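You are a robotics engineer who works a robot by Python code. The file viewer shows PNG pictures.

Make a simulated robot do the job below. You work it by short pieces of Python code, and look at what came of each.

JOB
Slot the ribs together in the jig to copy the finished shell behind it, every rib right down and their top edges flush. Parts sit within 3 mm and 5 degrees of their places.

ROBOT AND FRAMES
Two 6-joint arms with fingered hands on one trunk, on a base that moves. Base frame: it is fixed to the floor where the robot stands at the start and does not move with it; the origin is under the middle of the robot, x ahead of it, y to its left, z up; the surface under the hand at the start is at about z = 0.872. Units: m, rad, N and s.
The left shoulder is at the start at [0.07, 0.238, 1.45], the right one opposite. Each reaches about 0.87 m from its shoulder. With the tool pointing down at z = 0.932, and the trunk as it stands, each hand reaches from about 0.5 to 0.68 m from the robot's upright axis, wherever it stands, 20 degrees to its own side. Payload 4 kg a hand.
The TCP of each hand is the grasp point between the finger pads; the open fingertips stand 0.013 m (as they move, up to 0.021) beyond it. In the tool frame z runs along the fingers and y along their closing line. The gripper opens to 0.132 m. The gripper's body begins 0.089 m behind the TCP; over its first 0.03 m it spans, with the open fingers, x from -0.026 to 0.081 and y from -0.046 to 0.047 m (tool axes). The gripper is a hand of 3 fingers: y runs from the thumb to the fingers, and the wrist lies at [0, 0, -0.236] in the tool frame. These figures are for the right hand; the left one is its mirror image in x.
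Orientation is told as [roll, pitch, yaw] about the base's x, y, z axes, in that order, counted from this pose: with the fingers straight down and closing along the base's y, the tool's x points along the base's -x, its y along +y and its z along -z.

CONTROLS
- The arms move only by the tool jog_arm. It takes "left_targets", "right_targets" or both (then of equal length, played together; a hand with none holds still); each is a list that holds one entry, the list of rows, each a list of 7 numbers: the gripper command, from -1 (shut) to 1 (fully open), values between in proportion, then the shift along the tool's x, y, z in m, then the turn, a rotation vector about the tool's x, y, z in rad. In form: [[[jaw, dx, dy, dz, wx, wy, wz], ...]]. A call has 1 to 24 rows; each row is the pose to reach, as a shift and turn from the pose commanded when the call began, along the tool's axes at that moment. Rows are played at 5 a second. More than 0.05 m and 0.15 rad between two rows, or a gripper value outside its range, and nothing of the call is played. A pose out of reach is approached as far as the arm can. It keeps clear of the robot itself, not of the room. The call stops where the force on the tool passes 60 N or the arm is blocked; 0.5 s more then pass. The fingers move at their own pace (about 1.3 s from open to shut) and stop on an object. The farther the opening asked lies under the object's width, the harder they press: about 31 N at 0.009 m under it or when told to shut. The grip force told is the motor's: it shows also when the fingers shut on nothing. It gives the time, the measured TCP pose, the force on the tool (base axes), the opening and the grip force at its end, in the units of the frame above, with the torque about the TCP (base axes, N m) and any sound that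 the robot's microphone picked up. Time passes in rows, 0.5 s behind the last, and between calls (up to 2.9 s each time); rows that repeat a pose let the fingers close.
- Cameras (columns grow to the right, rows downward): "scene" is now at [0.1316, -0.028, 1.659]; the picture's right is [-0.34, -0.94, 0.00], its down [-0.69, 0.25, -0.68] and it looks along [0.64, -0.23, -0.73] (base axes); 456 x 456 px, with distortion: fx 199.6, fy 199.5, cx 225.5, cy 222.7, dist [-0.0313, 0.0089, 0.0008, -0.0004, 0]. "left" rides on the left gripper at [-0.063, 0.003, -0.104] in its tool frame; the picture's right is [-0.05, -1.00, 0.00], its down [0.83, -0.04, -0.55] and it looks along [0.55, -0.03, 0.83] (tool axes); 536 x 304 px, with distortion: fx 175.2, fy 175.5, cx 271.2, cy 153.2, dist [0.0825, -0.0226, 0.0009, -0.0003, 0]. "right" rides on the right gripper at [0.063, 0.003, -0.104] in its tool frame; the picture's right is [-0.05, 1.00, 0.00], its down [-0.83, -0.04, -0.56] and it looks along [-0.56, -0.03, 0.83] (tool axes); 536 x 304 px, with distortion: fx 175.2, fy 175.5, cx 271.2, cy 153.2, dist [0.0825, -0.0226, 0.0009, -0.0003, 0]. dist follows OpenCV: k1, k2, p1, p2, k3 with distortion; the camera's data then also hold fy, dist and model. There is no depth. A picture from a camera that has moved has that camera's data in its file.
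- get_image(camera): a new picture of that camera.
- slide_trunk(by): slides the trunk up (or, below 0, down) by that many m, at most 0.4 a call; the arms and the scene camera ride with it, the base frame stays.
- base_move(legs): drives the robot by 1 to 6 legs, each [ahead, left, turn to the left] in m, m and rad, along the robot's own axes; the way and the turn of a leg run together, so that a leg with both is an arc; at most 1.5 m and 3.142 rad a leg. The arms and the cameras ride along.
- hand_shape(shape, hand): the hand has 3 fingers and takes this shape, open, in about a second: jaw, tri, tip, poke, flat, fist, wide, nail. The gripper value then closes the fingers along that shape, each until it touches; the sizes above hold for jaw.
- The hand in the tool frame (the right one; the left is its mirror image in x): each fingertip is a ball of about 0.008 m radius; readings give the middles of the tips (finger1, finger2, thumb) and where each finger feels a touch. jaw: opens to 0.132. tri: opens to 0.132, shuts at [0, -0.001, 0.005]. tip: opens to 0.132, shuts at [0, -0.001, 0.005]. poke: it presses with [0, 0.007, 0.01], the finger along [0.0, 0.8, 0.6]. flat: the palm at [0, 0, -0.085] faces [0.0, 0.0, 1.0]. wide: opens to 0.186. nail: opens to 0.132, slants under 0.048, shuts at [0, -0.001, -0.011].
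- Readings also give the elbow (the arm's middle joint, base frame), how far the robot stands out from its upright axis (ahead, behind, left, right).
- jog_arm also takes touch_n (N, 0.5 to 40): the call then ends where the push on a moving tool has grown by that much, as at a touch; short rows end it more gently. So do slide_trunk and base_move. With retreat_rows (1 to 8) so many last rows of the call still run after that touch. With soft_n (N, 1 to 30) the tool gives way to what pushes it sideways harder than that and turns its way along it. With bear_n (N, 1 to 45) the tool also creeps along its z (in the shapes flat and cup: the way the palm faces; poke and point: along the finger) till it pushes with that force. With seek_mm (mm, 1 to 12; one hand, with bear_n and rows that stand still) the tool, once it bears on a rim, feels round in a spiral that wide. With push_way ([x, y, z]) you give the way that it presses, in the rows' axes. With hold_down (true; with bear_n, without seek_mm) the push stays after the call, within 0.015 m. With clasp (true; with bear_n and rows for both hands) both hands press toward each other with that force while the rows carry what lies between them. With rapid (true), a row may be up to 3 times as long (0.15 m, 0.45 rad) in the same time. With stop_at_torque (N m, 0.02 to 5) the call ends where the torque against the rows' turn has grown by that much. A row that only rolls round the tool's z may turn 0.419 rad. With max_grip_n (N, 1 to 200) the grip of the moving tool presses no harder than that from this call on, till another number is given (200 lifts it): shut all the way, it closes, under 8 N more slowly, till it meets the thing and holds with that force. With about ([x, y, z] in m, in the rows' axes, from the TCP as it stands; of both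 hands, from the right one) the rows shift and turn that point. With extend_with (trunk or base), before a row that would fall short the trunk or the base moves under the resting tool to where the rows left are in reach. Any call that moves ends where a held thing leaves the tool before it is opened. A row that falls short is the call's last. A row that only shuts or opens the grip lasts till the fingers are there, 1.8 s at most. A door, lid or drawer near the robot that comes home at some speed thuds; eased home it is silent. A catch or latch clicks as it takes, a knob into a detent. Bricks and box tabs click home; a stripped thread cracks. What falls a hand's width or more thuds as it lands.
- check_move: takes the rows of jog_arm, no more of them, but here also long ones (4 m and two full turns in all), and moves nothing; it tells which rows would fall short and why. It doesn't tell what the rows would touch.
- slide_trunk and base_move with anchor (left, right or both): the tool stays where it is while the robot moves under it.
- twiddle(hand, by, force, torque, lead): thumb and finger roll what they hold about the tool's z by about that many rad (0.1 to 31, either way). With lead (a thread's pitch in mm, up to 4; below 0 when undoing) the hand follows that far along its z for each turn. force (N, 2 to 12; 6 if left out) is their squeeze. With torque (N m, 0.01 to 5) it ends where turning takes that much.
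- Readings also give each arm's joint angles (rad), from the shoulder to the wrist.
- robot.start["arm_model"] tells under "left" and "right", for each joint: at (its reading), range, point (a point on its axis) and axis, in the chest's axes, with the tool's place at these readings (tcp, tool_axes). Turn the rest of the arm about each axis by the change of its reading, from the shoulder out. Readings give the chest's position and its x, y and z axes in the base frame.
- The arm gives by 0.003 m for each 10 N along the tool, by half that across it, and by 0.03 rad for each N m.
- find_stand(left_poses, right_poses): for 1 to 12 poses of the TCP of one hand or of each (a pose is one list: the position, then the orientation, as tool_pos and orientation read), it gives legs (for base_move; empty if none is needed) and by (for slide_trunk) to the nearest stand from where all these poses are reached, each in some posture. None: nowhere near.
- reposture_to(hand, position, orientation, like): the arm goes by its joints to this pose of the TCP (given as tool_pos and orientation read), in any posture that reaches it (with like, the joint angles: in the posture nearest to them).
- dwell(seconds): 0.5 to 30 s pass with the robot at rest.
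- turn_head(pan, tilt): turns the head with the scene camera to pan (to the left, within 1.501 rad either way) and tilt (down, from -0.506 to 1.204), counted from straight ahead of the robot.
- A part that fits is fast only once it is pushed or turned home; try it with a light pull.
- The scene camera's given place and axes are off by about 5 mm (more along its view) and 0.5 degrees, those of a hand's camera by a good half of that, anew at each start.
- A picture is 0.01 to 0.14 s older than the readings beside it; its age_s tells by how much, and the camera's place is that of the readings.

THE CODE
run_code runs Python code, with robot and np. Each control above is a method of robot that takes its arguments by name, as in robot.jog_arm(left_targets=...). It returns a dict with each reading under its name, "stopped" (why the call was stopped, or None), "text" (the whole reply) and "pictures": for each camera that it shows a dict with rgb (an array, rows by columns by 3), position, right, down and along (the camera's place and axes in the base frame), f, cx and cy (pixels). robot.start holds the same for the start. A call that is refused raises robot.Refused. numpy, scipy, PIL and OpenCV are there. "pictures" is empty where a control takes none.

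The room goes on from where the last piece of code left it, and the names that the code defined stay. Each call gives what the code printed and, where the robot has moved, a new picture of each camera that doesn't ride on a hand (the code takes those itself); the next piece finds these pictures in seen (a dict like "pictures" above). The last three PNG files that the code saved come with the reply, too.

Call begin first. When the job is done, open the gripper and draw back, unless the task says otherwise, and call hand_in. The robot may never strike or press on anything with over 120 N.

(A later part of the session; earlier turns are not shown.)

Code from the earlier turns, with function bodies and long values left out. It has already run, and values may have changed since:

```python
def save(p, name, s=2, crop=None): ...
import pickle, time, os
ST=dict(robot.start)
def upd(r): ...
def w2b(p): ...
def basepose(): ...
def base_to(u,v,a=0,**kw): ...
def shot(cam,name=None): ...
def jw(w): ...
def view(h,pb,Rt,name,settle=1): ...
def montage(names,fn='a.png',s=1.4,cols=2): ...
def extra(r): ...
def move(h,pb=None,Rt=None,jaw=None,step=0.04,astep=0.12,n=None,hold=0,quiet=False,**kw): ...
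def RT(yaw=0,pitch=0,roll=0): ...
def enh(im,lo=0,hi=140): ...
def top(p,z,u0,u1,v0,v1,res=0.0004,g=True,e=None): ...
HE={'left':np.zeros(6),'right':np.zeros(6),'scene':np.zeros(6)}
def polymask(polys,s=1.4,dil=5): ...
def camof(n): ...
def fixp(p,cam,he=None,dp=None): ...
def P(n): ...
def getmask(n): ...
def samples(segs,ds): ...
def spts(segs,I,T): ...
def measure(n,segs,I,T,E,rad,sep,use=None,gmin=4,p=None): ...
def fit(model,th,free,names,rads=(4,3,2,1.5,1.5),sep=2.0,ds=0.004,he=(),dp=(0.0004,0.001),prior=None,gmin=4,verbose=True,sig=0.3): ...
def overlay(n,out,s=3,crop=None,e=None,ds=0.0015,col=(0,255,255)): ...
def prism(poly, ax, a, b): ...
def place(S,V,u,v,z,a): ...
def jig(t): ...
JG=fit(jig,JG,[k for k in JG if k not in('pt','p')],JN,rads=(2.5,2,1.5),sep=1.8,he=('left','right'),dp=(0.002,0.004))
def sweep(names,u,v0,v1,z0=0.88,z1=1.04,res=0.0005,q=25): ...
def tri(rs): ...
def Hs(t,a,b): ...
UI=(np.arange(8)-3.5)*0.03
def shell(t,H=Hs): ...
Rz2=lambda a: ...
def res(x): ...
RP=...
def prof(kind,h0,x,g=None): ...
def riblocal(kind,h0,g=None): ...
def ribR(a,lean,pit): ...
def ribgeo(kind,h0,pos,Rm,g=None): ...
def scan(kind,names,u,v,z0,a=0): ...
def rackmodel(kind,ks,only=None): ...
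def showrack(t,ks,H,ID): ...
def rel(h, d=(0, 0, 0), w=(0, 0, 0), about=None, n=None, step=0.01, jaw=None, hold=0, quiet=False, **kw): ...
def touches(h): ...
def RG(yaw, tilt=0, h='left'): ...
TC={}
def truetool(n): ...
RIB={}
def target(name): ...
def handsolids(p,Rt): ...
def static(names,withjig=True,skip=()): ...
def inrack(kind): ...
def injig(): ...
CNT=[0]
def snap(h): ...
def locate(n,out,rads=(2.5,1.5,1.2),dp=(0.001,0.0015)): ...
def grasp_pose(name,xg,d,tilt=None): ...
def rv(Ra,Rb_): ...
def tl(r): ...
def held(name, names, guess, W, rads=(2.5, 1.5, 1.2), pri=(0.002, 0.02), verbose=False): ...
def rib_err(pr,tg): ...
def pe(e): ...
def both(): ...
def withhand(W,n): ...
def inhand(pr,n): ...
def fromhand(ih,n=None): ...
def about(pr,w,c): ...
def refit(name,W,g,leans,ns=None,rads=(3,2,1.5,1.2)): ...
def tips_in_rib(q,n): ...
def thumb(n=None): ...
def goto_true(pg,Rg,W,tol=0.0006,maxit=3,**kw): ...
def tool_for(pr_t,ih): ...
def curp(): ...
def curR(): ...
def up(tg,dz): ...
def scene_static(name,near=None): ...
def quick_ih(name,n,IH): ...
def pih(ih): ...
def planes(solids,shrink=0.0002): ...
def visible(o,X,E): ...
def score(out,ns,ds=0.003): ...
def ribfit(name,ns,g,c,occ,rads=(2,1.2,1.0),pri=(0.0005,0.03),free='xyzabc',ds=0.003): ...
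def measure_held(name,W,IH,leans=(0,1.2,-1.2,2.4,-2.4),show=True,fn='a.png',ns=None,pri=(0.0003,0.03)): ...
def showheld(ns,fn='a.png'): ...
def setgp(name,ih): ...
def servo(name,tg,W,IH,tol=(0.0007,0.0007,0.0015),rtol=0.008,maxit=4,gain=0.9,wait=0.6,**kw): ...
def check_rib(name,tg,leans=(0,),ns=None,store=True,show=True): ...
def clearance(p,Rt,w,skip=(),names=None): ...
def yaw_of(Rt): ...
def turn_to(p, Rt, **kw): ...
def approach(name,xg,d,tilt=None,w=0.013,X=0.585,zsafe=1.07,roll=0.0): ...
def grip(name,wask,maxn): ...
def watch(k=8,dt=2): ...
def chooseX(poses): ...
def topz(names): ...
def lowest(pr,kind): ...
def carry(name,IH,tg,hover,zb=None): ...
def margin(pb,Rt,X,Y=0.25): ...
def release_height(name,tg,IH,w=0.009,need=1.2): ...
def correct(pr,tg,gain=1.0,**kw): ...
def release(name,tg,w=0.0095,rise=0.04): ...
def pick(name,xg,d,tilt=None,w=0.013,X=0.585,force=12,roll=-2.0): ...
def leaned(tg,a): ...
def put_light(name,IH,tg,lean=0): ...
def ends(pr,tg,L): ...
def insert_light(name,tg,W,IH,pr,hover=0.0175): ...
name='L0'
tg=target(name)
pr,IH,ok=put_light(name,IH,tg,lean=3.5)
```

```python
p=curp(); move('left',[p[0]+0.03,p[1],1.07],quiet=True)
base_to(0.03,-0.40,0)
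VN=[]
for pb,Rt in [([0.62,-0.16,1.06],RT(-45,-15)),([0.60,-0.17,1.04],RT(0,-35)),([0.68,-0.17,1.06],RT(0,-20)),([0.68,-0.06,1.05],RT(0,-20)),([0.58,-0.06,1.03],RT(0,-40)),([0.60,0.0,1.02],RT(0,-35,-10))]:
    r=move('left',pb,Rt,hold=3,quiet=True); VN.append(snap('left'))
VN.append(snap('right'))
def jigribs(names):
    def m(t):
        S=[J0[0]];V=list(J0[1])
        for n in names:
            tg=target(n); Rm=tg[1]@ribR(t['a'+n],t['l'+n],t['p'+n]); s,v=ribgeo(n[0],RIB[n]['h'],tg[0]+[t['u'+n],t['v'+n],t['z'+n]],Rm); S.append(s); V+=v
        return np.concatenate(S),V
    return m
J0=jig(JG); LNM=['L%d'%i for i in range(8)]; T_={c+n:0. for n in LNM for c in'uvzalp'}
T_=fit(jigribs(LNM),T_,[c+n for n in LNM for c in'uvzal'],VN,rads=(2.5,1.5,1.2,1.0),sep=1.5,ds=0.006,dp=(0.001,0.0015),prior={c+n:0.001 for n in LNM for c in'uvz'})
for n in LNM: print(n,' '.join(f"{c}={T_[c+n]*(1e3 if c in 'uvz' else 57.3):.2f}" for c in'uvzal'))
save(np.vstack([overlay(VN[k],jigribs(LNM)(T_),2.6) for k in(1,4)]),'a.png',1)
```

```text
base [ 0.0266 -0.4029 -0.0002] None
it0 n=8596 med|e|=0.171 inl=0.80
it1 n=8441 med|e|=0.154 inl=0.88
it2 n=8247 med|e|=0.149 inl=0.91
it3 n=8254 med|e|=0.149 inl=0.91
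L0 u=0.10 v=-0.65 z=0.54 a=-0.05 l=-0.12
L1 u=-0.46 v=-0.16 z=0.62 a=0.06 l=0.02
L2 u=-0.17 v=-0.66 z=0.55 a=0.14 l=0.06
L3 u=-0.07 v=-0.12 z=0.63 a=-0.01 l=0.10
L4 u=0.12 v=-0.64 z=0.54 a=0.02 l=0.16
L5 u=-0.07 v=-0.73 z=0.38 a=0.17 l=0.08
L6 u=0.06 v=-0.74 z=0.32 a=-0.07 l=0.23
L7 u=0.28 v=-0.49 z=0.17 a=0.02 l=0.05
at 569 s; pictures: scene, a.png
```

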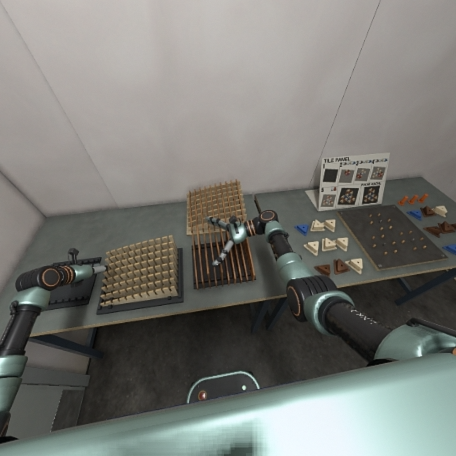

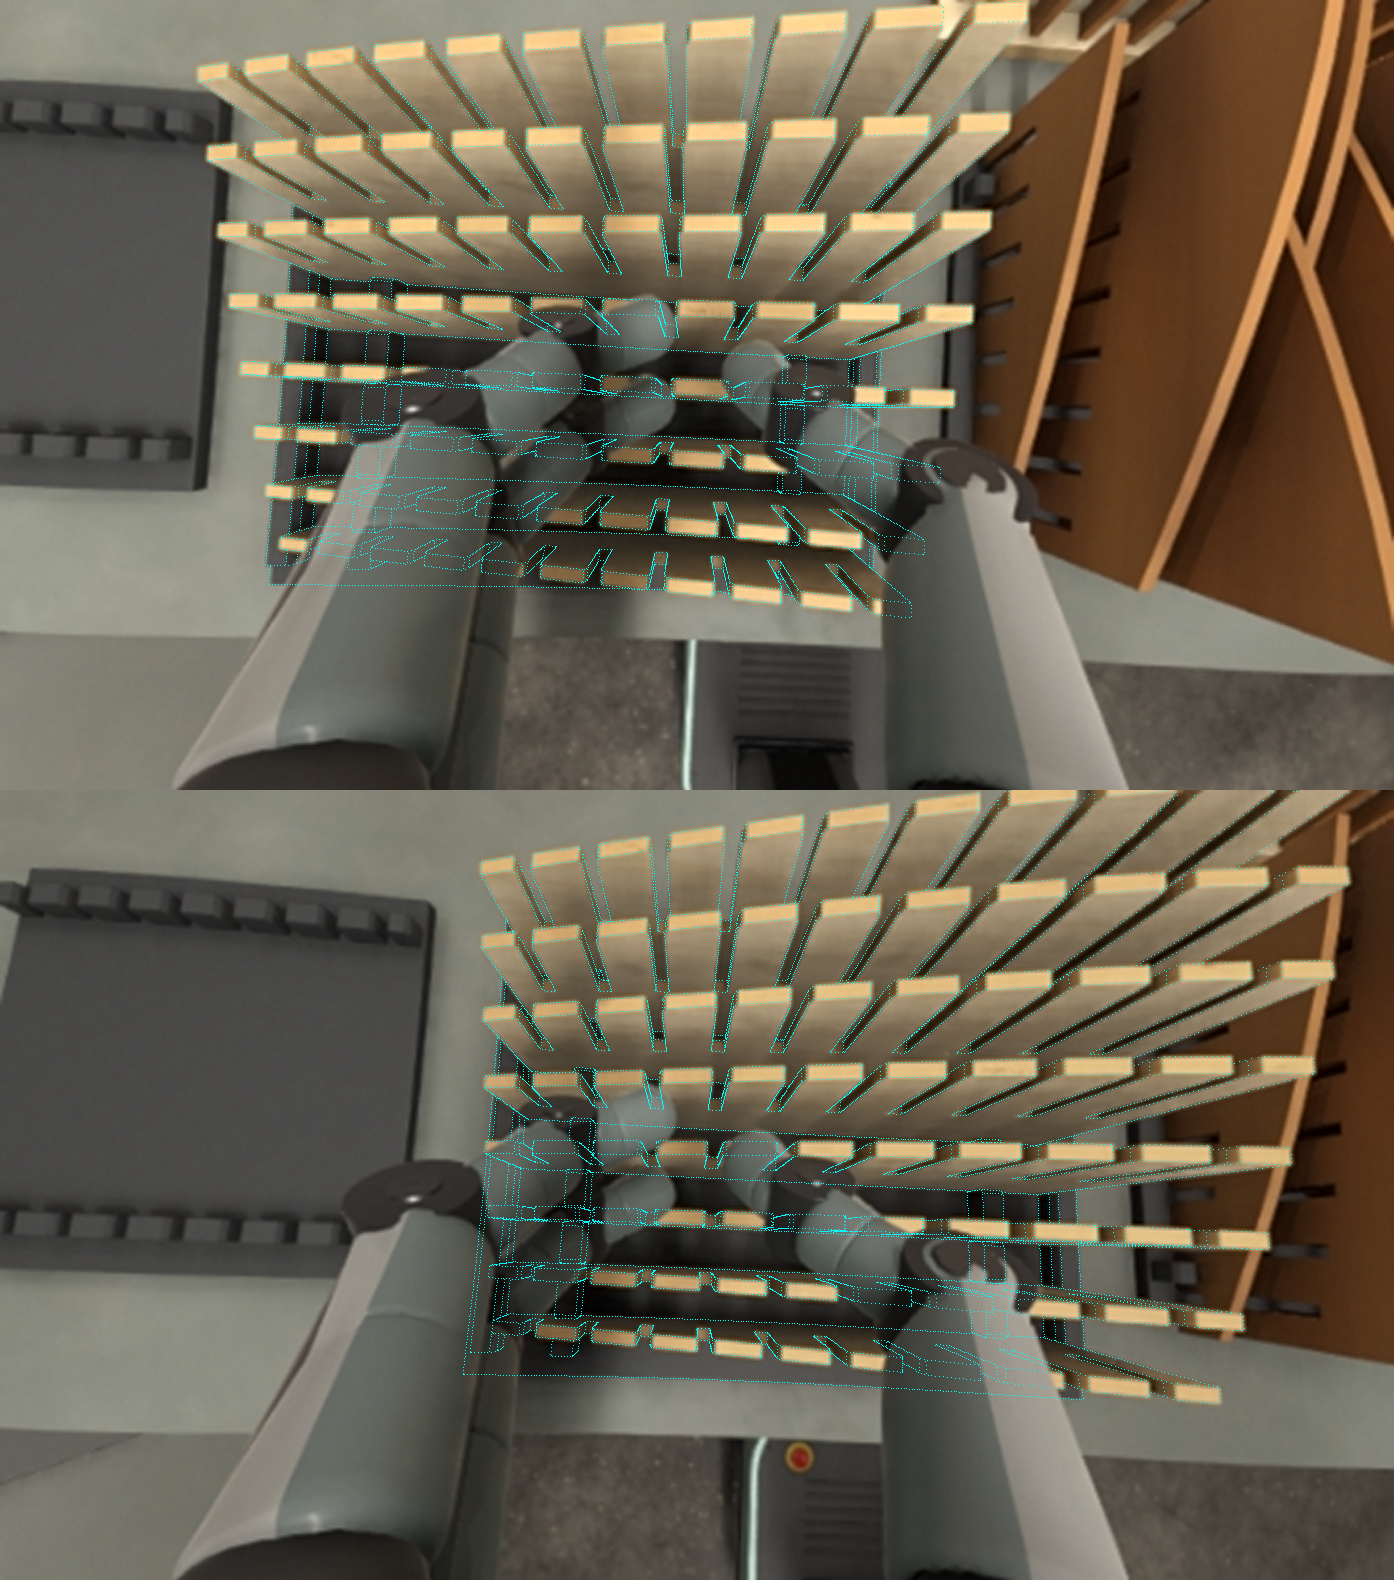

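```python
mv=np.mean([T_['v'+n] for n in LNM])
for n in LNM:
    tg=target(n); RIB[n].update(pos=tg[0]+[T_['u'+n]*0.7,T_['v'+n]-mv,0],R=tg[1]@ribR(T_['a'+n]*0.7,0,0))
pickle.dump((RIB,JG,HE,RP,TC),open('state.pkl','wb'))
move('left',[0.62,-0.15,1.08],RG(0,14),quiet=True)
upd(robot.turn_head(pan=-0.9,tilt=1.0)); save(shot('scene'),'b.png',2)
upd(robot.turn_head(pan=0.25,tilt=0.85))
for n in inrack('D'): 
    for xg in(0.0,0.03): print(n,xg,[clearance(*grasp_pose(n,xg,0.006,None if RIB[n]['R'][0,0]>0 else 0),0.012,skip=[n]+['D%d'%k for k in range(int(n[1:]),10)])],end=' ')
    print()
name='D9'; IH=pick(name,0.03,0.0065,w=0.012,roll=-2.5)
```

```text
D0 0.0 [(np.float64(33.9), 'L4')] D0 0.03 [(np.float64(33.9), 'L5')] 
D9 0.0 [(np.float64(-3.4), 'D8')] D9 0.03 [(np.float64(8.6), 'D8')] 
D8 0.0 [(np.float64(12.7), 'D3')] D8 0.03 [(np.float64(14.2), 'D7')] 
D3 0.0 [(np.float64(48.1), 'D0')] D3 0.03 [(np.float64(48.2), 'D0')] 
D7 0.0 [(np.float64(3.7), 'D4')] D7 0.03 [(np.float64(16.0), 'D4')] 
D4 0.0 [(np.float64(17.0), 'D3')] D4 0.03 [(np.float64(17.1), 'D3')] 
D5 0.0 [(np.float64(-1.9), 'D4')] D5 0.03 [(np.float64(-1.9), 'D4')] 
D2 0.0 [(np.float64(0.3), 'D1')] D2 0.03 [(np.float64(0.4), 'D1')] 
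D1 0.0 [(np.float64(160.0), 'D0')] D1 0.03 [(np.float64(160.0), 'D0')] 
D6 0.0 [(np.float64(20.0), 'D1')] D6 0.03 [(np.float64(20.2), 'D1')] 
grasp [ 0.6742 -0.378   0.9922] clear (np.float64(7.8), 'D8')
base [ 0.0925 -0.6282 -0.0002] None
loc Lx231 n=1833 med=0.21 inl=0.85 true-read mm [0.1 1.4 0.2] mrad [-2.   1.9  0. ]
   err [-0.7  0.7 -0.9] [0.13 0.09 0.1 ]
loc Lx232 n=1835 med=0.20 inl=0.87 true-read mm [-0.8 -0.1  0.3] mrad [-2.2  1.7 -0.2]
   err [ 0.5  0.6 -0. ] [0.12 0.08 0.09]
loc Lx233 n=1840 med=0.20 inl=0.87 true-read mm [-0.8 -0.1  0.3] mrad [-2.2  1.8 -0.2]
l t=582 p=[ 0.6758 -0.3797  0.9928] rpy=[  2.41 -13.12  -0.41] F=[0.1 0.1 0.3] T=[ 0.02 -0.03 -0.04] w=0.0109 g=0.1 
['left_fingertips: [[-0.0124, 0.0129, 0.0065], [0.0124, 0.0144, 0.0065], [-0.0002, -0.0147, 0.0037]]']
loc Lx234 n=1789 med=0.20 inl=0.86 true-read mm [-1.4  0.8 -0.3] mrad [-1.4  2.6  0.1]
   err [ 0.2 -0.9  0.3] [-0.17  0.13 -0.2 ]
loc Lx235 n=1584 med=0.21 inl=0.83 true-read mm [-0.8  1.5 -0.3] mrad [-1.7  2.8 -0.1]
   err [ 0.2 -0.2 -0.9] [-0.19  0.14 -0.22]
l t=585 p=[ 0.6737 -0.3785  0.9918] rpy=[  2.41 -13.12  -0.41] F=[-0.2 -0.5  0.5] T=[ 0.02  0.01 -0.03] w=0.0086 g=11.8 
['left_fingertips: [[-0.0116, 0.0081, 0.004], [0.0125, 0.0085, 0.0036], [-0.0006, -0.009, 0.0017]]', 'left_touch: [[-0.0125, 0.0029, 0.0038], [0.012, 0.0029, 0.0033], [-0.0004, -0.003, 0.0028]]']
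loc Lx236 n=1736 med=0.22 inl=0.83 true-read mm [ 0.1  0.1 -0. ] mrad [-1.3  2.4  0.1]
held pos [ 55.2  -4.9 111.6] rot [ 2.59 12.84  0.21] scores [(213, 2.6)]
closed d=[-0.08 -0.41  0.35] mm  rot=[-0.27 -0.14 -0.16] deg GP [ 0.03   -0.      0.1166] [[41.1, 8.0, -6.4], [17.5, 8.4, -5.9], [30.0, -9.2, -4.9]]
l t=587 p=[ 0.6749 -0.3785  1.0149] rpy=[  2.41 -13.18  -0.41] F=[ 0.  -0.4 -0.5] T=[ 0.03 -0.03 -0.02] w=0.0088 g=12.2 
held pos [ 52.8  -5.7 112.9] rot [ 3.09 11.53  0.46] scores [(235, 3.1), (161, 2.1), (201, -1.2), (235, 3.1)]
lifted d=[ 1.95 -1.52 22.53] mm  rot=[-0.73 -1.46 -0.5 ] deg [[41.2, 8.0, -6.6], [17.5, 8.3, -5.4], [30.0, -9.7, -4.6]]
at 587 s; pictures: scene, b.png, a.png
```

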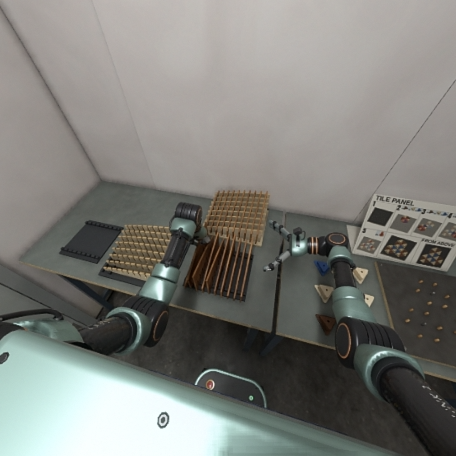

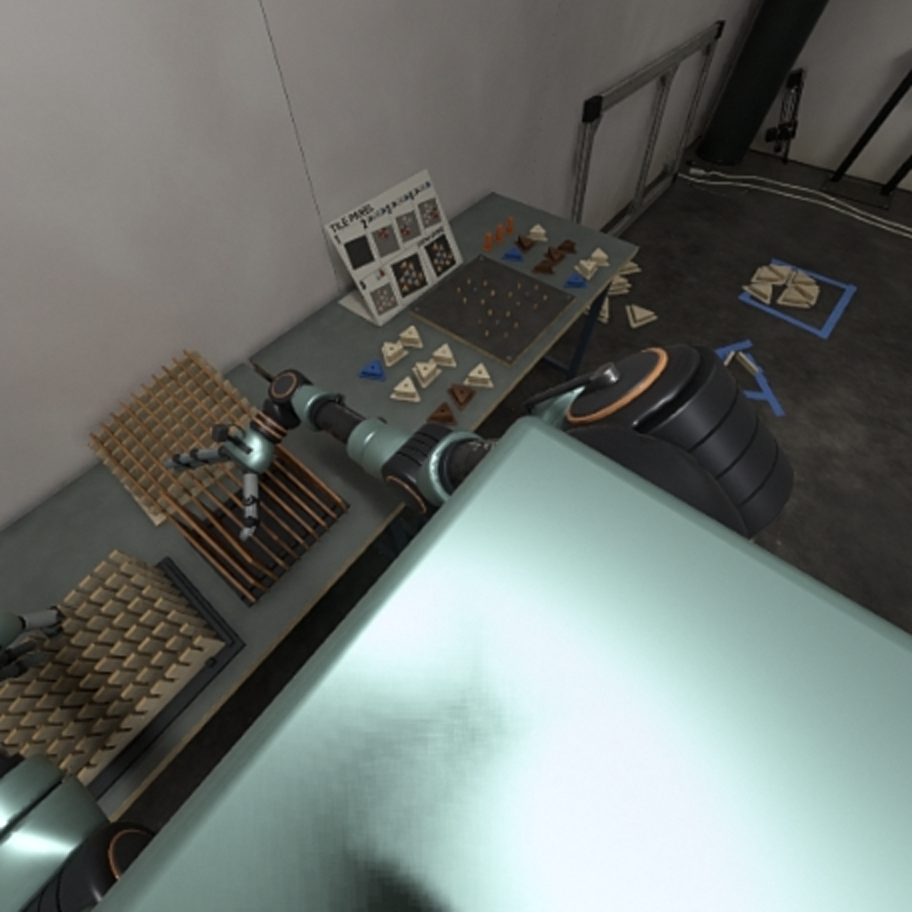

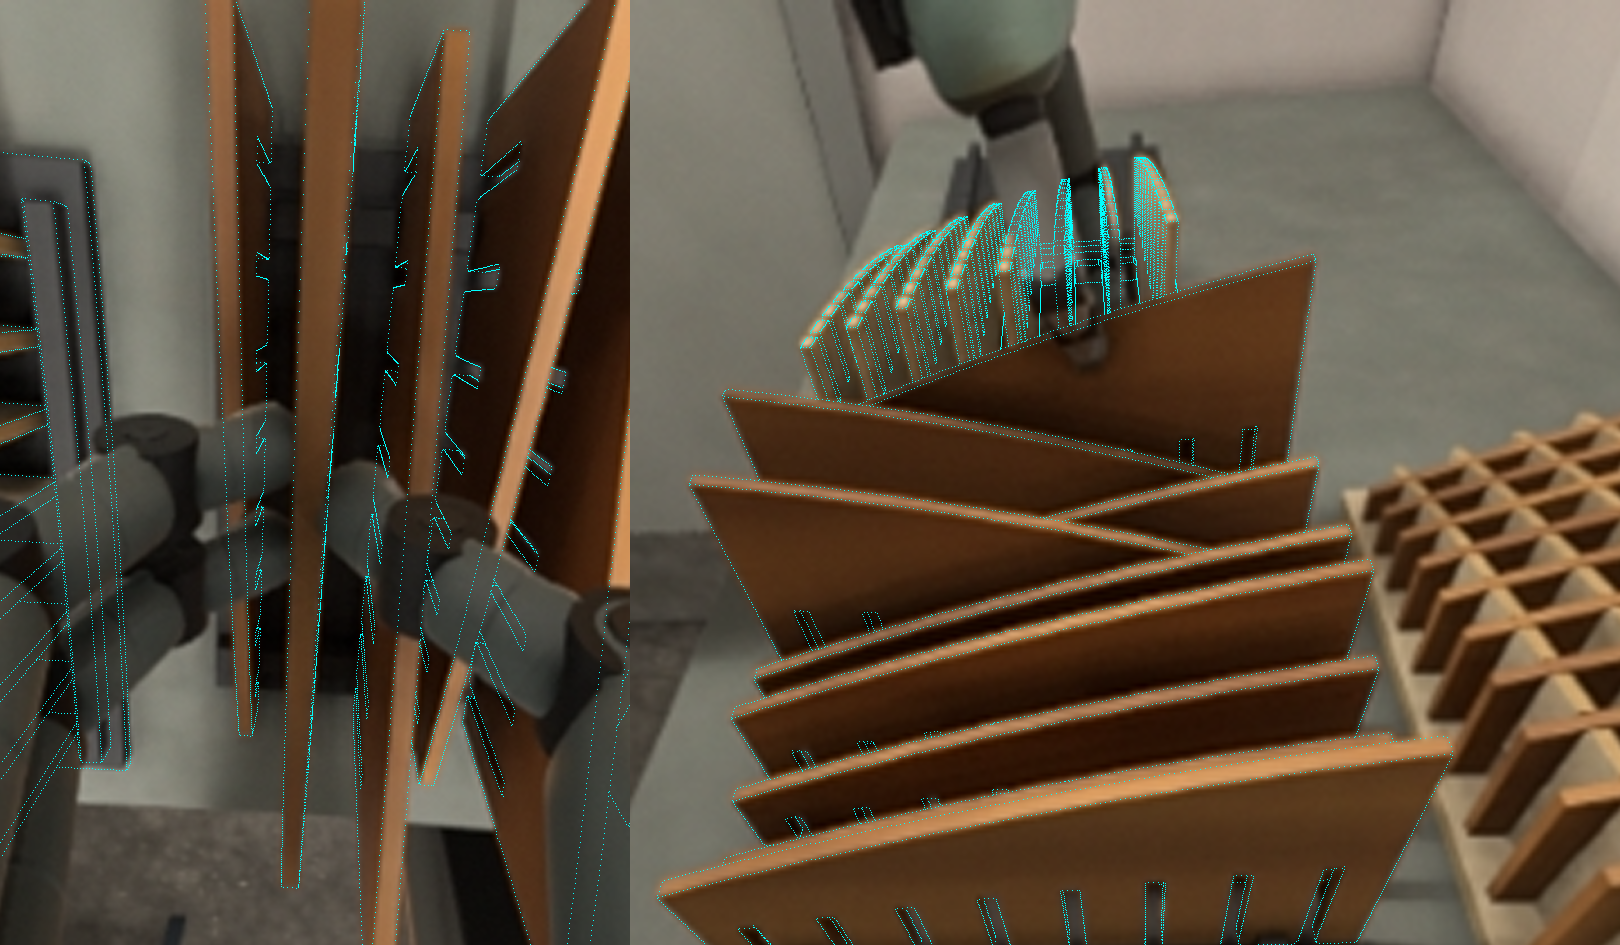

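```python
tg=target(name); carry(name,IH,tg,0.02); upd(robot.dwell(seconds=1)); W=scene_static(name)
def showheld(ns,fn='a.png'): save(np.hstack([overlay(ns[0],held.geo,3.2,crop=(170,0,370,290)),overlay(ns[1],held.geo,3.2,crop=(130,0,440,290))]),fn,1)
pr,IH,ns=measure_held(name,W,IH); print(pe(rib_err(pr,tg)),{k:round(v*1e3,2) for k,v in fit.info['sd'].items()})
```

```text
carry zb 1.03 z 1.156 X 0.6400000000000001 0.147 lift margin 0.056
base [ 0.0008 -0.4964 -0.0012] None
held pos [ 50.6  -5.4 113.9] rot [ 2.64 10.38 -0.01] scores [(512, 2.6), (510, 2.6), (512, 2.6), (511, 2.6), (512, 2.6)]
d=[  3.25  -0.83 160.34] mm  rot=[ 0.44 -1.23  0.51] deg {'x': np.float64(0.17), 'y': np.float64(0.06), 'z': np.float64(0.16), 'a': np.float64(1.02), 'b': np.float64(1.84), 'c': np.float64(0.64)}
at 595 s; pictures: scene, a.png
```

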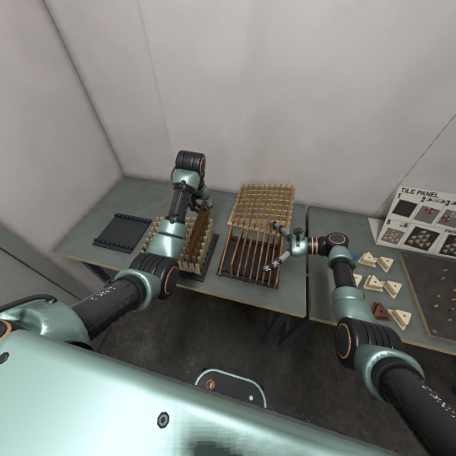

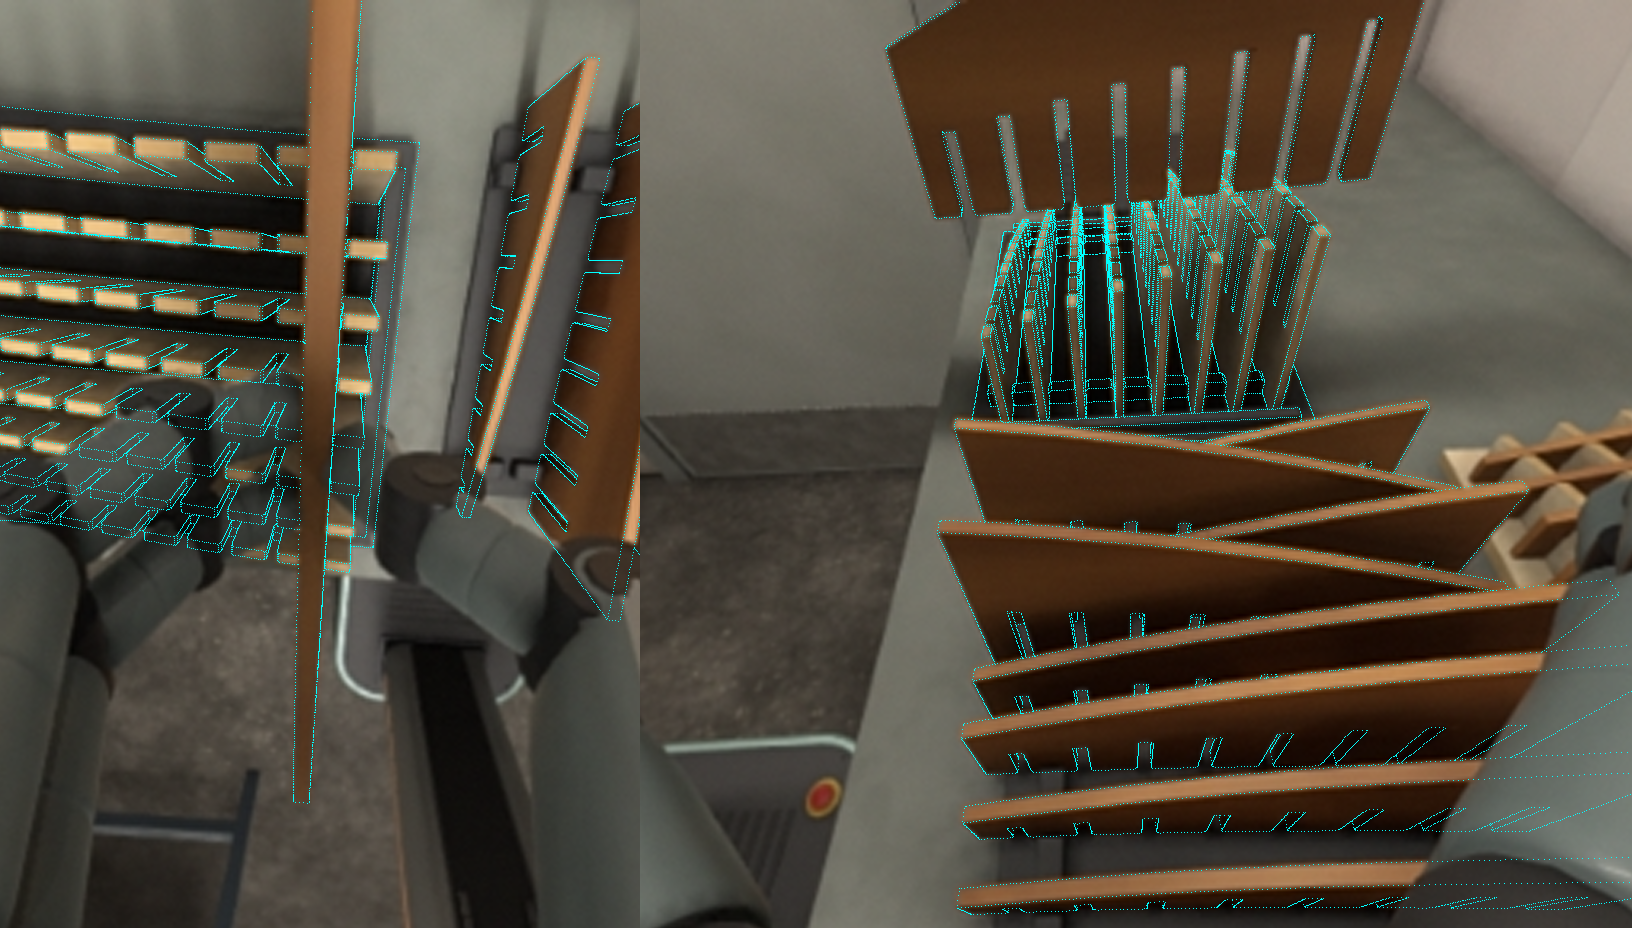

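```python
def derr(name,pr,tg):
    h=RIB[name]['h']; Q=np.array([[UI[7],0,0],[UI[0],0,0],[UI[7],0,prof('D',h,UI[7])/2],[UI[0],0,prof('D',h,UI[0])/2]])
    return ((Q@pr[1].T+pr[0])-(Q@tg[1].T+tg[0]))*1e3
def pq(q): return f"du {q[0,0]:.1f} | dv foot B {q[0,1]:.1f} F {q[1,1]:.1f} mid B {q[2,1]:.1f} F {q[3,1]:.1f} | z B {q[0,2]:.1f} F {q[1,2]:.1f}"
def align_dark(name,tg,W,IH,dz,tol=0.75,maxit=7,pr=None,**kw):
    for it in range(maxit):
        if pr is None or it>0: pr,IH,ns=measure_held(name,W,IH,leans=(0,1.2),show=False); align_dark.ns=ns
        q=derr(name,pr,tg); print('   ',pq(q),np.round(w2b(ST['left_contact_force']),1))
        ok=abs(q[0,0])<tol and np.abs(q[[0,2,3],1]).max()<tol and abs(q[1,1])<tol*1.4 and abs(q[0,2]-q[1,2])<2.0 and q[0,2]<dz*1e3+5
        if ok or it==maxit-1: break
        big=np.abs(q[:,:2]).max()>2.5
        correct(pr,up(tg,dz),0.9 if big else 0.7,n=max(2,int(abs(q[0,2]-dz*1e3)/8)),hold=3,**kw)
    return pr,IH,ok
H7=float(prof('D',RIB[name]['h'],UI[7])); print(H7)
align_dark.ns=ns
pr,IH,ok=align_dark(name,tg,W,IH,H7+0.007,pr=pr); print(ok)
if ok:
    q=derr(name,pr,tg); r=rel('left',[0,0,H7/2+0.006-q[0,2]/1e3],step=0.004,touch_n=3,hold=2)
    pr,IH,ns=measure_held(name,W,IH,leans=(0,1.2)); print(pq(derr(name,pr,tg)))
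```

```text
0.13905479099363155
    du 3.2 | dv foot B 0.1 F -1.7 mid B -0.4 F -2.1 | z B 162.6 F 158.1 [ 0.   0.  -1.1]
held pos [ 50.8  -6.5 113.9] rot [ 3.15 10.5  -0.43] scores [(488, 3.2), (489, 3.1)]
    du -0.4 | dv foot B -0.2 F -1.6 mid B 0.4 F -1.2 | z B 147.4 F 148.6 [ 0.1 -0.4 -1.6]
held pos [ 51.4  -6.8 113.6] rot [ 3.31 10.82 -0.47] scores [(484, 3.3), (486, 3.3)]
    du -0.1 | dv foot B -0.4 F -1.9 mid B 0.2 F -1.5 | z B 146.1 F 146.9 [ 0.5 -0.1 -0.8]
held pos [ 51.4  -6.7 113.6] rot [ 3.23 10.87 -0.45] scores [(480, 3.3), (484, 3.2)]
    du 0.3 | dv foot B 0.2 F 0.6 mid B -0.0 F 0.5 | z B 146.0 F 145.8 [-0.2  0.3 -1.3]
True
l t=602 p=[ 0.644  -0.2488  1.0689] rpy=[  3.55 -11.    -0.99] F=[ 0.2  0.7 -0.7] T=[0.03 0.01 0.01] w=0.0073 g=12.1 
held pos [ 51.1  -6.8 113.6] rot [ 3.32 10.8  -0.51] scores [(340, 3.3), (340, 3.3)]
du -0.6 | dv foot B 0.1 F 0.3 mid B -0.1 F 0.2 | z B 75.0 F 74.6
at 602 s; pictures: scene, a.png
```

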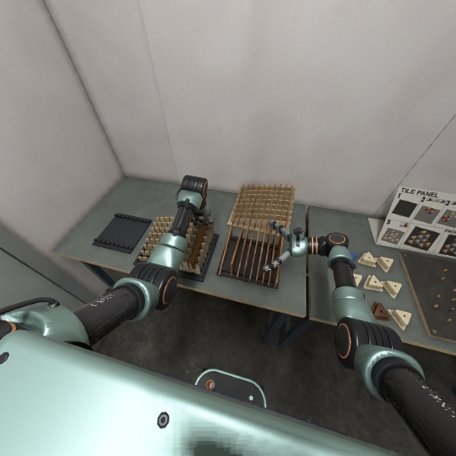

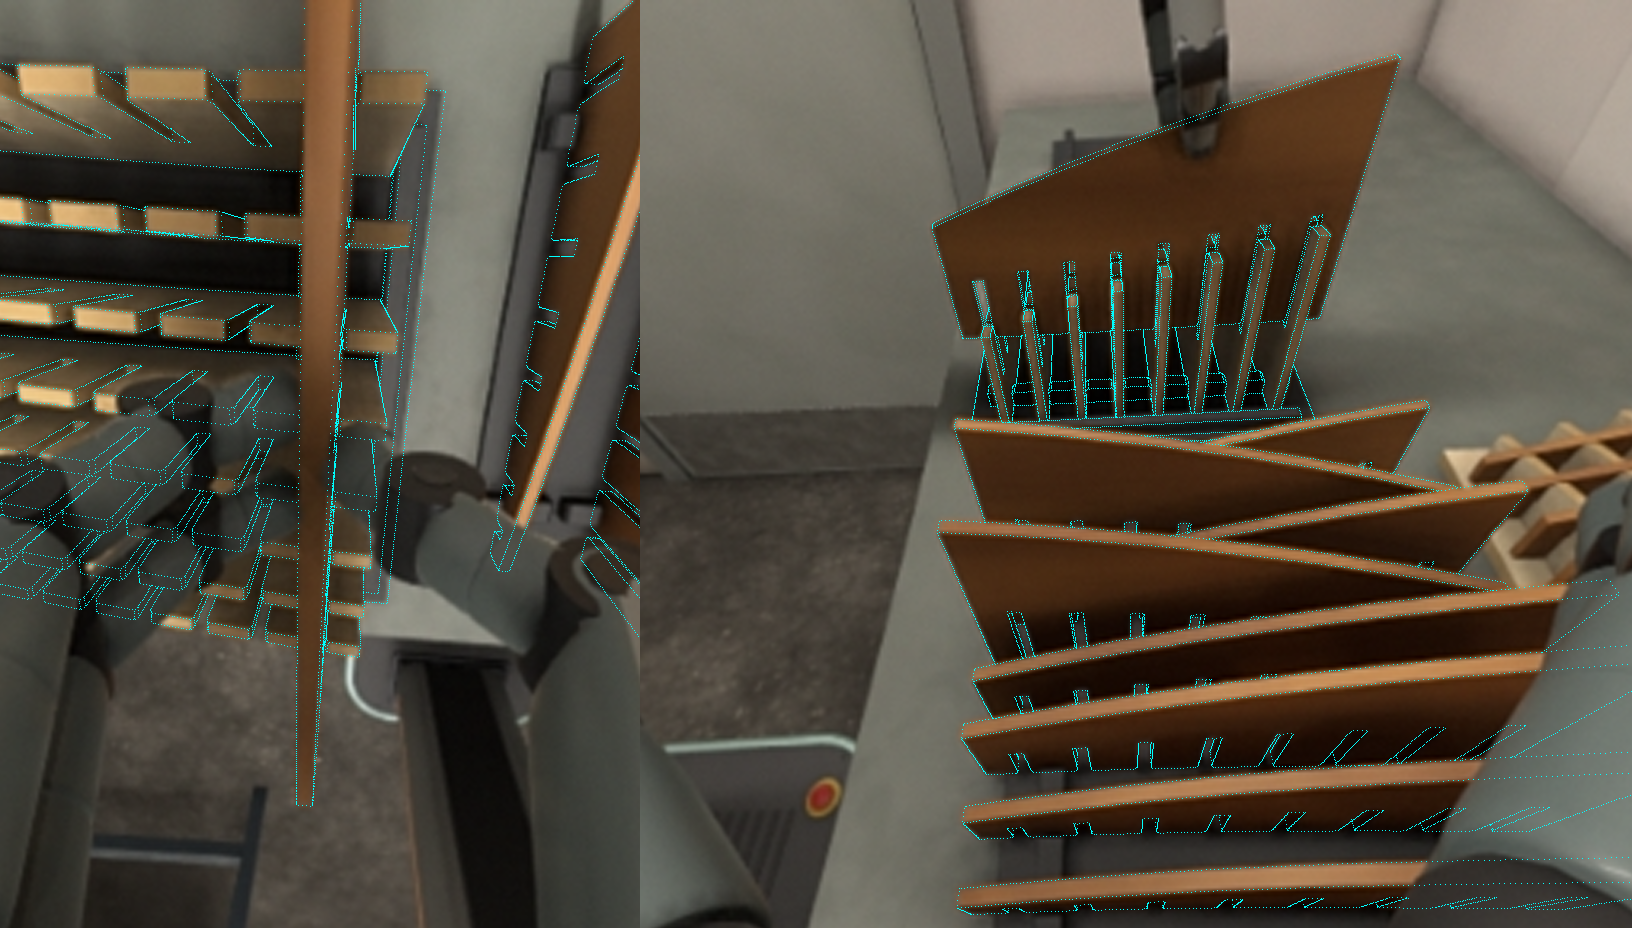

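```python
dz,c=release_height(name,tg,IH,w=0.010,need=1.5); print(dz,c)
q=derr(name,pr,tg); r=rel('left',[0.0003,0,dz-q[:2,2].mean()/1e3],step=0.0025,touch_n=5,hold=1); print(tl(r))
pr,IH,ns=measure_held(name,W,IH,leans=(0,1.2)); print(pq(derr(name,pr,tg)))
```

```text
0.0165 (np.float64(1.9), 'L5')
Traceback (most recent call last):
  File "code74", line 3, in <module>
    q=derr(name,pr,tg); r=rel('left',[0.0003,0,dz-q[:2,2].mean()/1e3],step=0.0025,touch_n=5,hold=1); print(tl(r))
                          ~~~^^^^^^^^^^^^^^^^^^^^^^^^^^^^^^^^^^^^^^^^^^^^^^^^^^^^^^^^^^^^^^^^^^^^^^
  File "code30", line 14, in rel
    r=upd(robot.jog_arm(**{h+'_targets':[rows]},**kw)); r['short']='out of reach' in r['text']
          ~~~~~~~~~~~~~^^^^^^^^^^^^^^^^^^^^^^^^^^^^^^
Refused: the rows must be a list of 1 to 24 entries
at 602 s; pictures: none, as the robot has not moved
```

```python
_rel=rel
def rel(h,d=(0,0,0),w=(0,0,0),about=None,n=None,step=0.01,hold=0,**kw):
    N=n or max(1,int(np.ceil(max(np.linalg.norm(d)/step,np.linalg.norm(w)/0.1))))
    return _rel(h,d,w,about=about,n=min(N,24-hold),hold=hold,**kw)
q=derr(name,pr,tg); r=rel('left',[0.0003,0,dz-q[:2,2].mean()/1e3],step=0.0025,touch_n=5,hold=1); print(tl(r))
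pr,IH,ns=measure_held(name,W,IH,leans=(0,1.2)); print(pq(derr(name,pr,tg)))
```

```text
l t=607 p=[ 0.646  -0.2483  1.0114] rpy=[  3.55 -11.    -0.99] F=[ 0.2  0.6 -1. ] T=[0.   0.02 0.01] w=0.0073 g=11.8 
['left_fingertips: [[-0.0116, 0.0081, 0.004], [0.0125, 0.0085, 0.0036], [0.0, -0.0087, 0.003]]', 'left_touch: [[-0.0114, 0.0034, 0.0045], [0.0116, 0.0027, 0.0036], [-0.0001, -0.0031, 0.0025]]']
held pos [ 51.6  -8.1 113.4] rot [ 3.95 10.98 -0.47] scores [(277, 4.0), (262, 1.9)]
du -0.2 | dv foot B -0.9 F -0.3 mid B -0.3 F 0.0 | z B 16.8 F 17.1
at 607 s; pictures: scene, a.png
```

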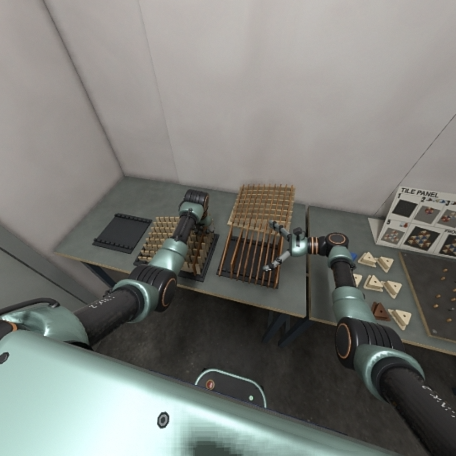

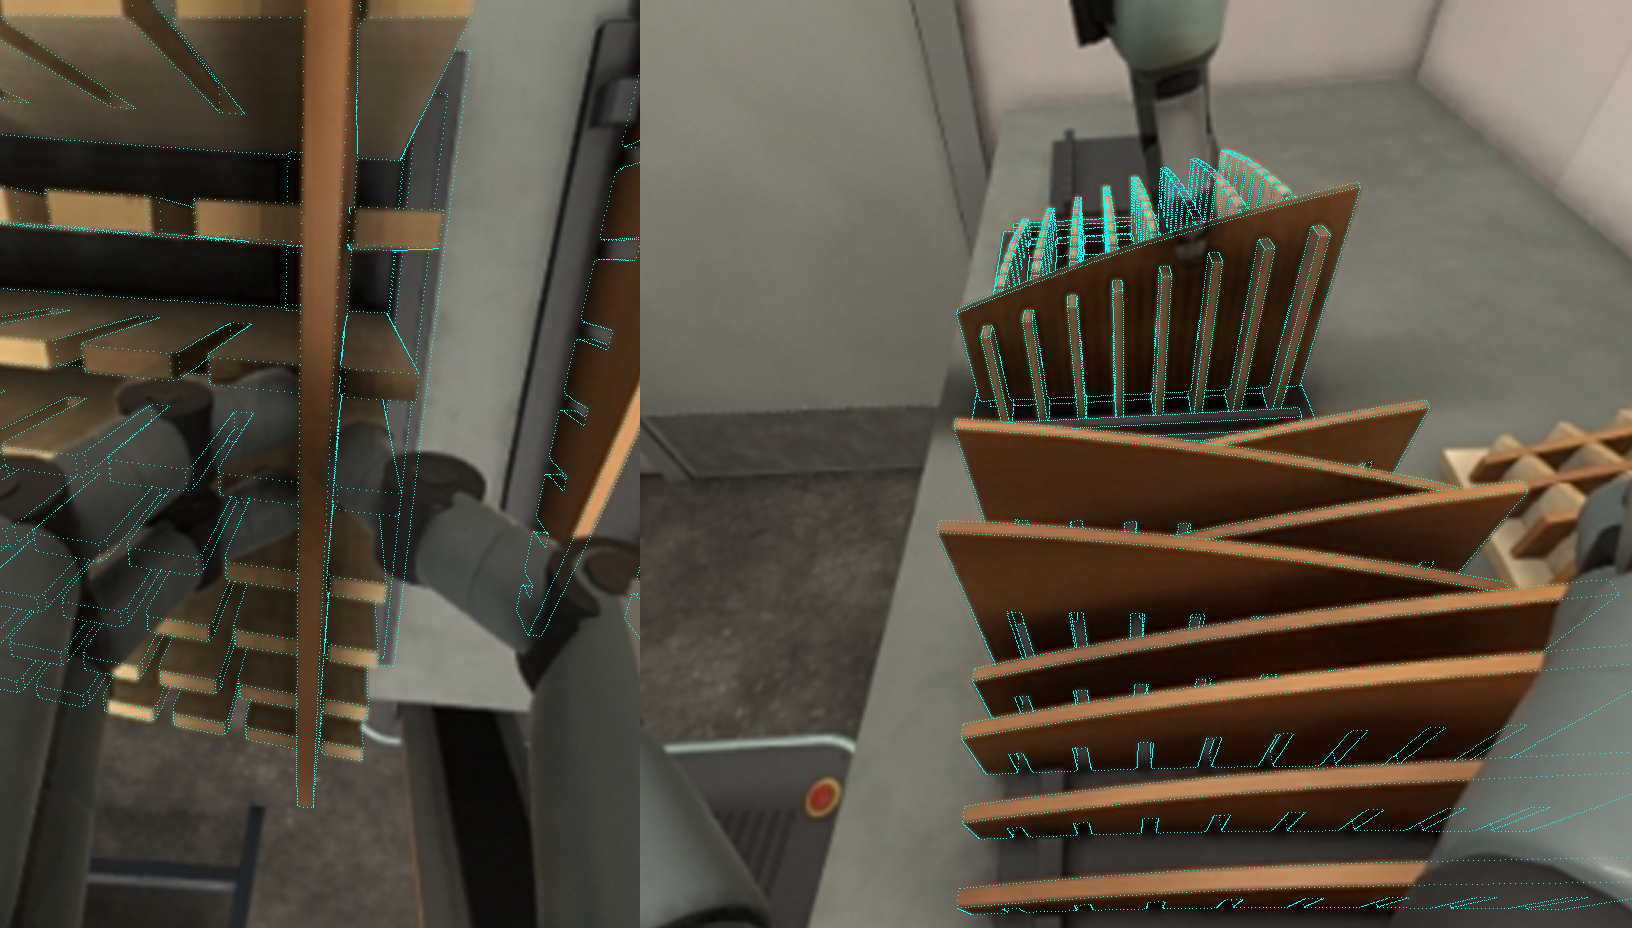

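```python
def check_dark(name,ns=None,zs=(0,0.003,0.007,0.011,0.016),show=True):
    tg=target(name); ns=ns or both(); Wq=scene_static(name); r=RIB[name]; hs=handsolids(*truetool(ns[0]))[:7]; s_,v_=ribgeo('D',r['h'],*tg)
    for n in ns: fit(lambda t:(Wq[0],Wq[1]+v_+(hs if camof(n)!='left' else [])),{},[],[n],rads=(2.5,1.3),sep=1.5,ds=0.006,dp=(0.001,0.0015),verbose=False)
    occ=[v for v in Wq[1] if np.linalg.norm(v.mean(0)[:2]-tg[0][:2])<0.33 and v[:,2].max()>0.88]
    res=[ribfit(name,ns,up(tg,z),tg[0],occ,pri=(0.002,0.02),free='xyzbc') for z in zs]
    b=max(res,key=lambda x:x[1]); pr=b[0]; held.geo=(np.concatenate([Wq[0],b[2][0]]),Wq[1]+b[2][1][len(occ):]); q=derr(name,pr,tg)
    print(name,'placed',pq(q),[(round(x[1]),round(float(x[0][0][2]-tg[0][2])*1e3,1)) for x in res])
    if show: showheld(ns)
    return q
def release_dark(name,w=0.010):
    r=rel('left',jaw=jw(w),hold=2,quiet=True); print(ST['left_width'],tl(r))
    r=rel('left',[0,0,0.03],step=0.006,jaw=jw(0.013),hold=1,quiet=True); tg=target(name)
    RIB[name].update(pos=tg[0],R=tg[1],at='jig'); return check_dark(name)
q=release_dark(name)
```

```text
0.0095 ['left_fingertips: [[-0.0131, 0.0122, 0.0052], [0.0123, 0.0115, 0.0058], [-0.0005, -0.0133, 0.0041]]']
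D9 placed du -0.2 | dv foot B -0.3 F 0.2 mid B -0.3 F 0.2 | z B 0.1 F 0.6 [(288, 0.4), (287, 0.4), (244, 4.5), (234, 12.3), (224, 16.0)]
at 610 s; pictures: scene, a.png
```

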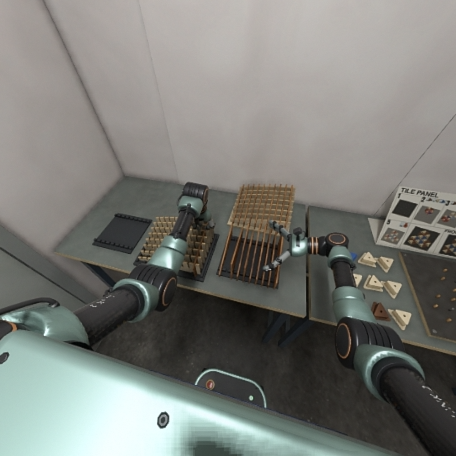

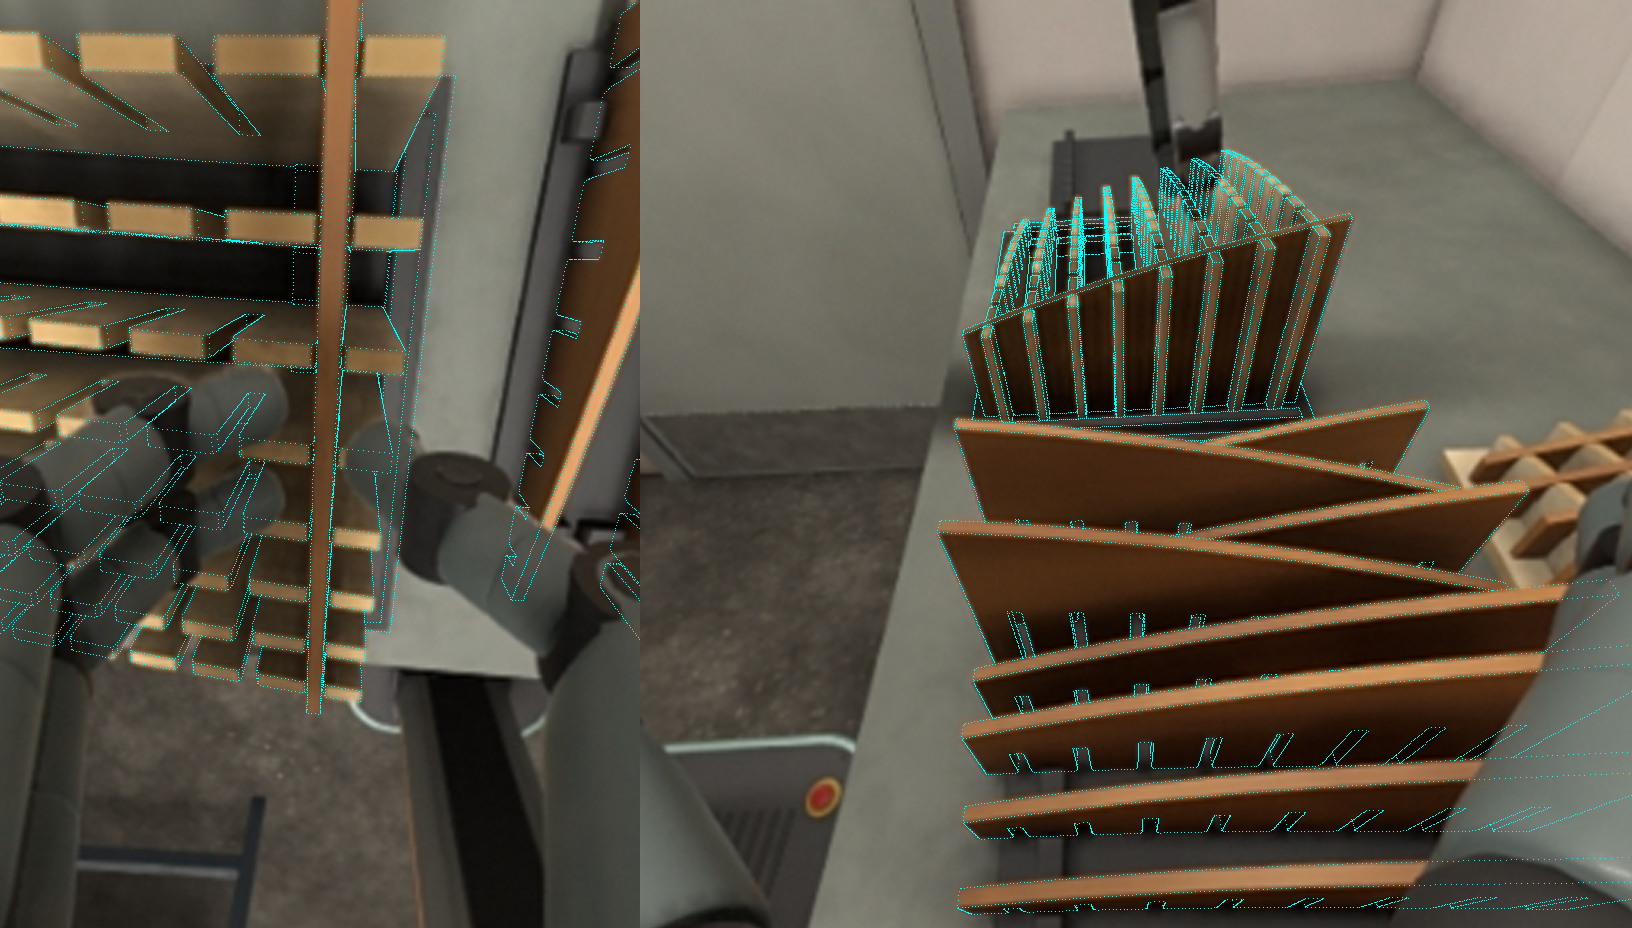

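```python
def pick_dark(name,xg,d,w=0.012,roll=-2.5,tilt=None):
    fl=RIB[name]['R'][0,0]<0
    if tilt is None and fl: tilt=1.0
    pg,Rg=grasp_pose(name,xg,d,tilt); X,m=chooseX([(pg,Rg),(pg+[0,0,topz(injig())+0.02-0.87],Rg)]); print('X',X,m)
    return pick(name,xg,d,tilt=tilt,w=w,X=X,roll=roll)
def put_dark(name,IH):
    tg=target(name); carry(name,IH,tg,0.02); upd(robot.dwell(seconds=0.7)); W=scene_static(name)
    pr,IH,ns=measure_held(name,W,IH,leans=(0,1.2,-1.2),show=False); e=rib_err(pr,tg); assert np.abs(e[0][:2]).max()<0.015 and np.abs(e[1]).max()<0.09,pe(e)
    return down_dark(name,tg,W,IH,pr,ns)
def down_dark(name,tg,W,IH,pr,ns):
    H7=float(prof('D',RIB[name]['h'],UI[7])); align_dark.ns=ns
    pr,IH,ok=align_dark(name,tg,W,IH,H7+0.008,pr=pr)
    if not ok: showheld(align_dark.ns); return pr,IH,'not aligned'
    q=derr(name,pr,tg); r=rel('left',[0,0,H7/2+0.007-q[0,2]/1e3],step=0.004,touch_n=3,hold=2,quiet=True)
    if r['stopped']:
        pr,IH,ns=measure_held(name,W,IH,leans=(0,1.2)); print(pq(derr(name,pr,tg))); return pr,IH,'stopped in phase 1'
    pr,IH,ok=align_dark(name,tg,W,IH,H7/2+0.007,tol=0.95,maxit=5,touch_n=3)
    if not ok: showheld(align_dark.ns); return pr,IH,'not aligned at half'
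    dz,c=release_height(name,tg,IH,w=0.010,need=1.5); print('release',dz,c)
    q=derr(name,pr,tg); r=rel('left',[-q[0,0]*0.0005,-q[2:,1].mean()*0.0005,dz-q[:2,2].mean()/1e3],step=0.0025,touch_n=5,hold=1,quiet=True)
    pr,IH,ns=measure_held(name,W,IH,leans=(0,1.2)); q=derr(name,pr,tg); print('down',pq(q),np.round(w2b(ST['left_contact_force']),1))
    return pr,IH,('ok' if q[:2,2].max()<dz*1e3+3 else 'stopped in phase 2')
name='D8'; IH=pick_dark(name,0.0,0.0085); pr,IH,st=put_dark(name,IH); print(st)
if st=='ok': q=release_dark(name)
```

```text
X 0.6300000000000001 0.053
grasp [ 0.6452 -0.4054  0.9786] clear (np.float64(10.8), 'D3')
base [ 0.0176 -0.6571 -0.0012] None
Traceback (most recent call last):
  File "code77", line 6, in pick_dark
    return pick(name,xg,d,tilt=tilt,w=w,X=X,roll=roll)
  File "code63", line 3, in pick
    pg,Rg=approach(name,xg,d,tilt,w,X,roll=roll)
          ~~~~~~~~^^^^^^^^^^^^^^^^^^^^^^^^^^^^^^
  File "code55", line 29, in approach
    turn_to(np.r_[pg[:2],zsafe],Rg,jaw=jw(w),quiet=True)
    ~~~~~~~^^^^^^^^^^^^^^^^^^^^^^^^^^^^^^^^^^^^^^^^^^^^^
  File "code55", line 20, in turn_to
    if abs(a1-a0)>130: move('left',(curp()+p)/2,B@Rot.from_euler('z',(a1-a0)/2,degrees=True).as_matrix()@curR(),quiet=True,**kw)
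                       ~~~~^^^^^^^^^^^^^^^^^^^^^^^^^^^^^^^^^^^^^^^^^^^^^^^^^^^^^^^^^^^^^^^^^^^^^^^^^^^^^^^^^^^^^^^^^^^^^^^^^^^^^
TypeError: move() got multiple values for keyword argument 'quiet'
at 612 s; pictures: scene
```

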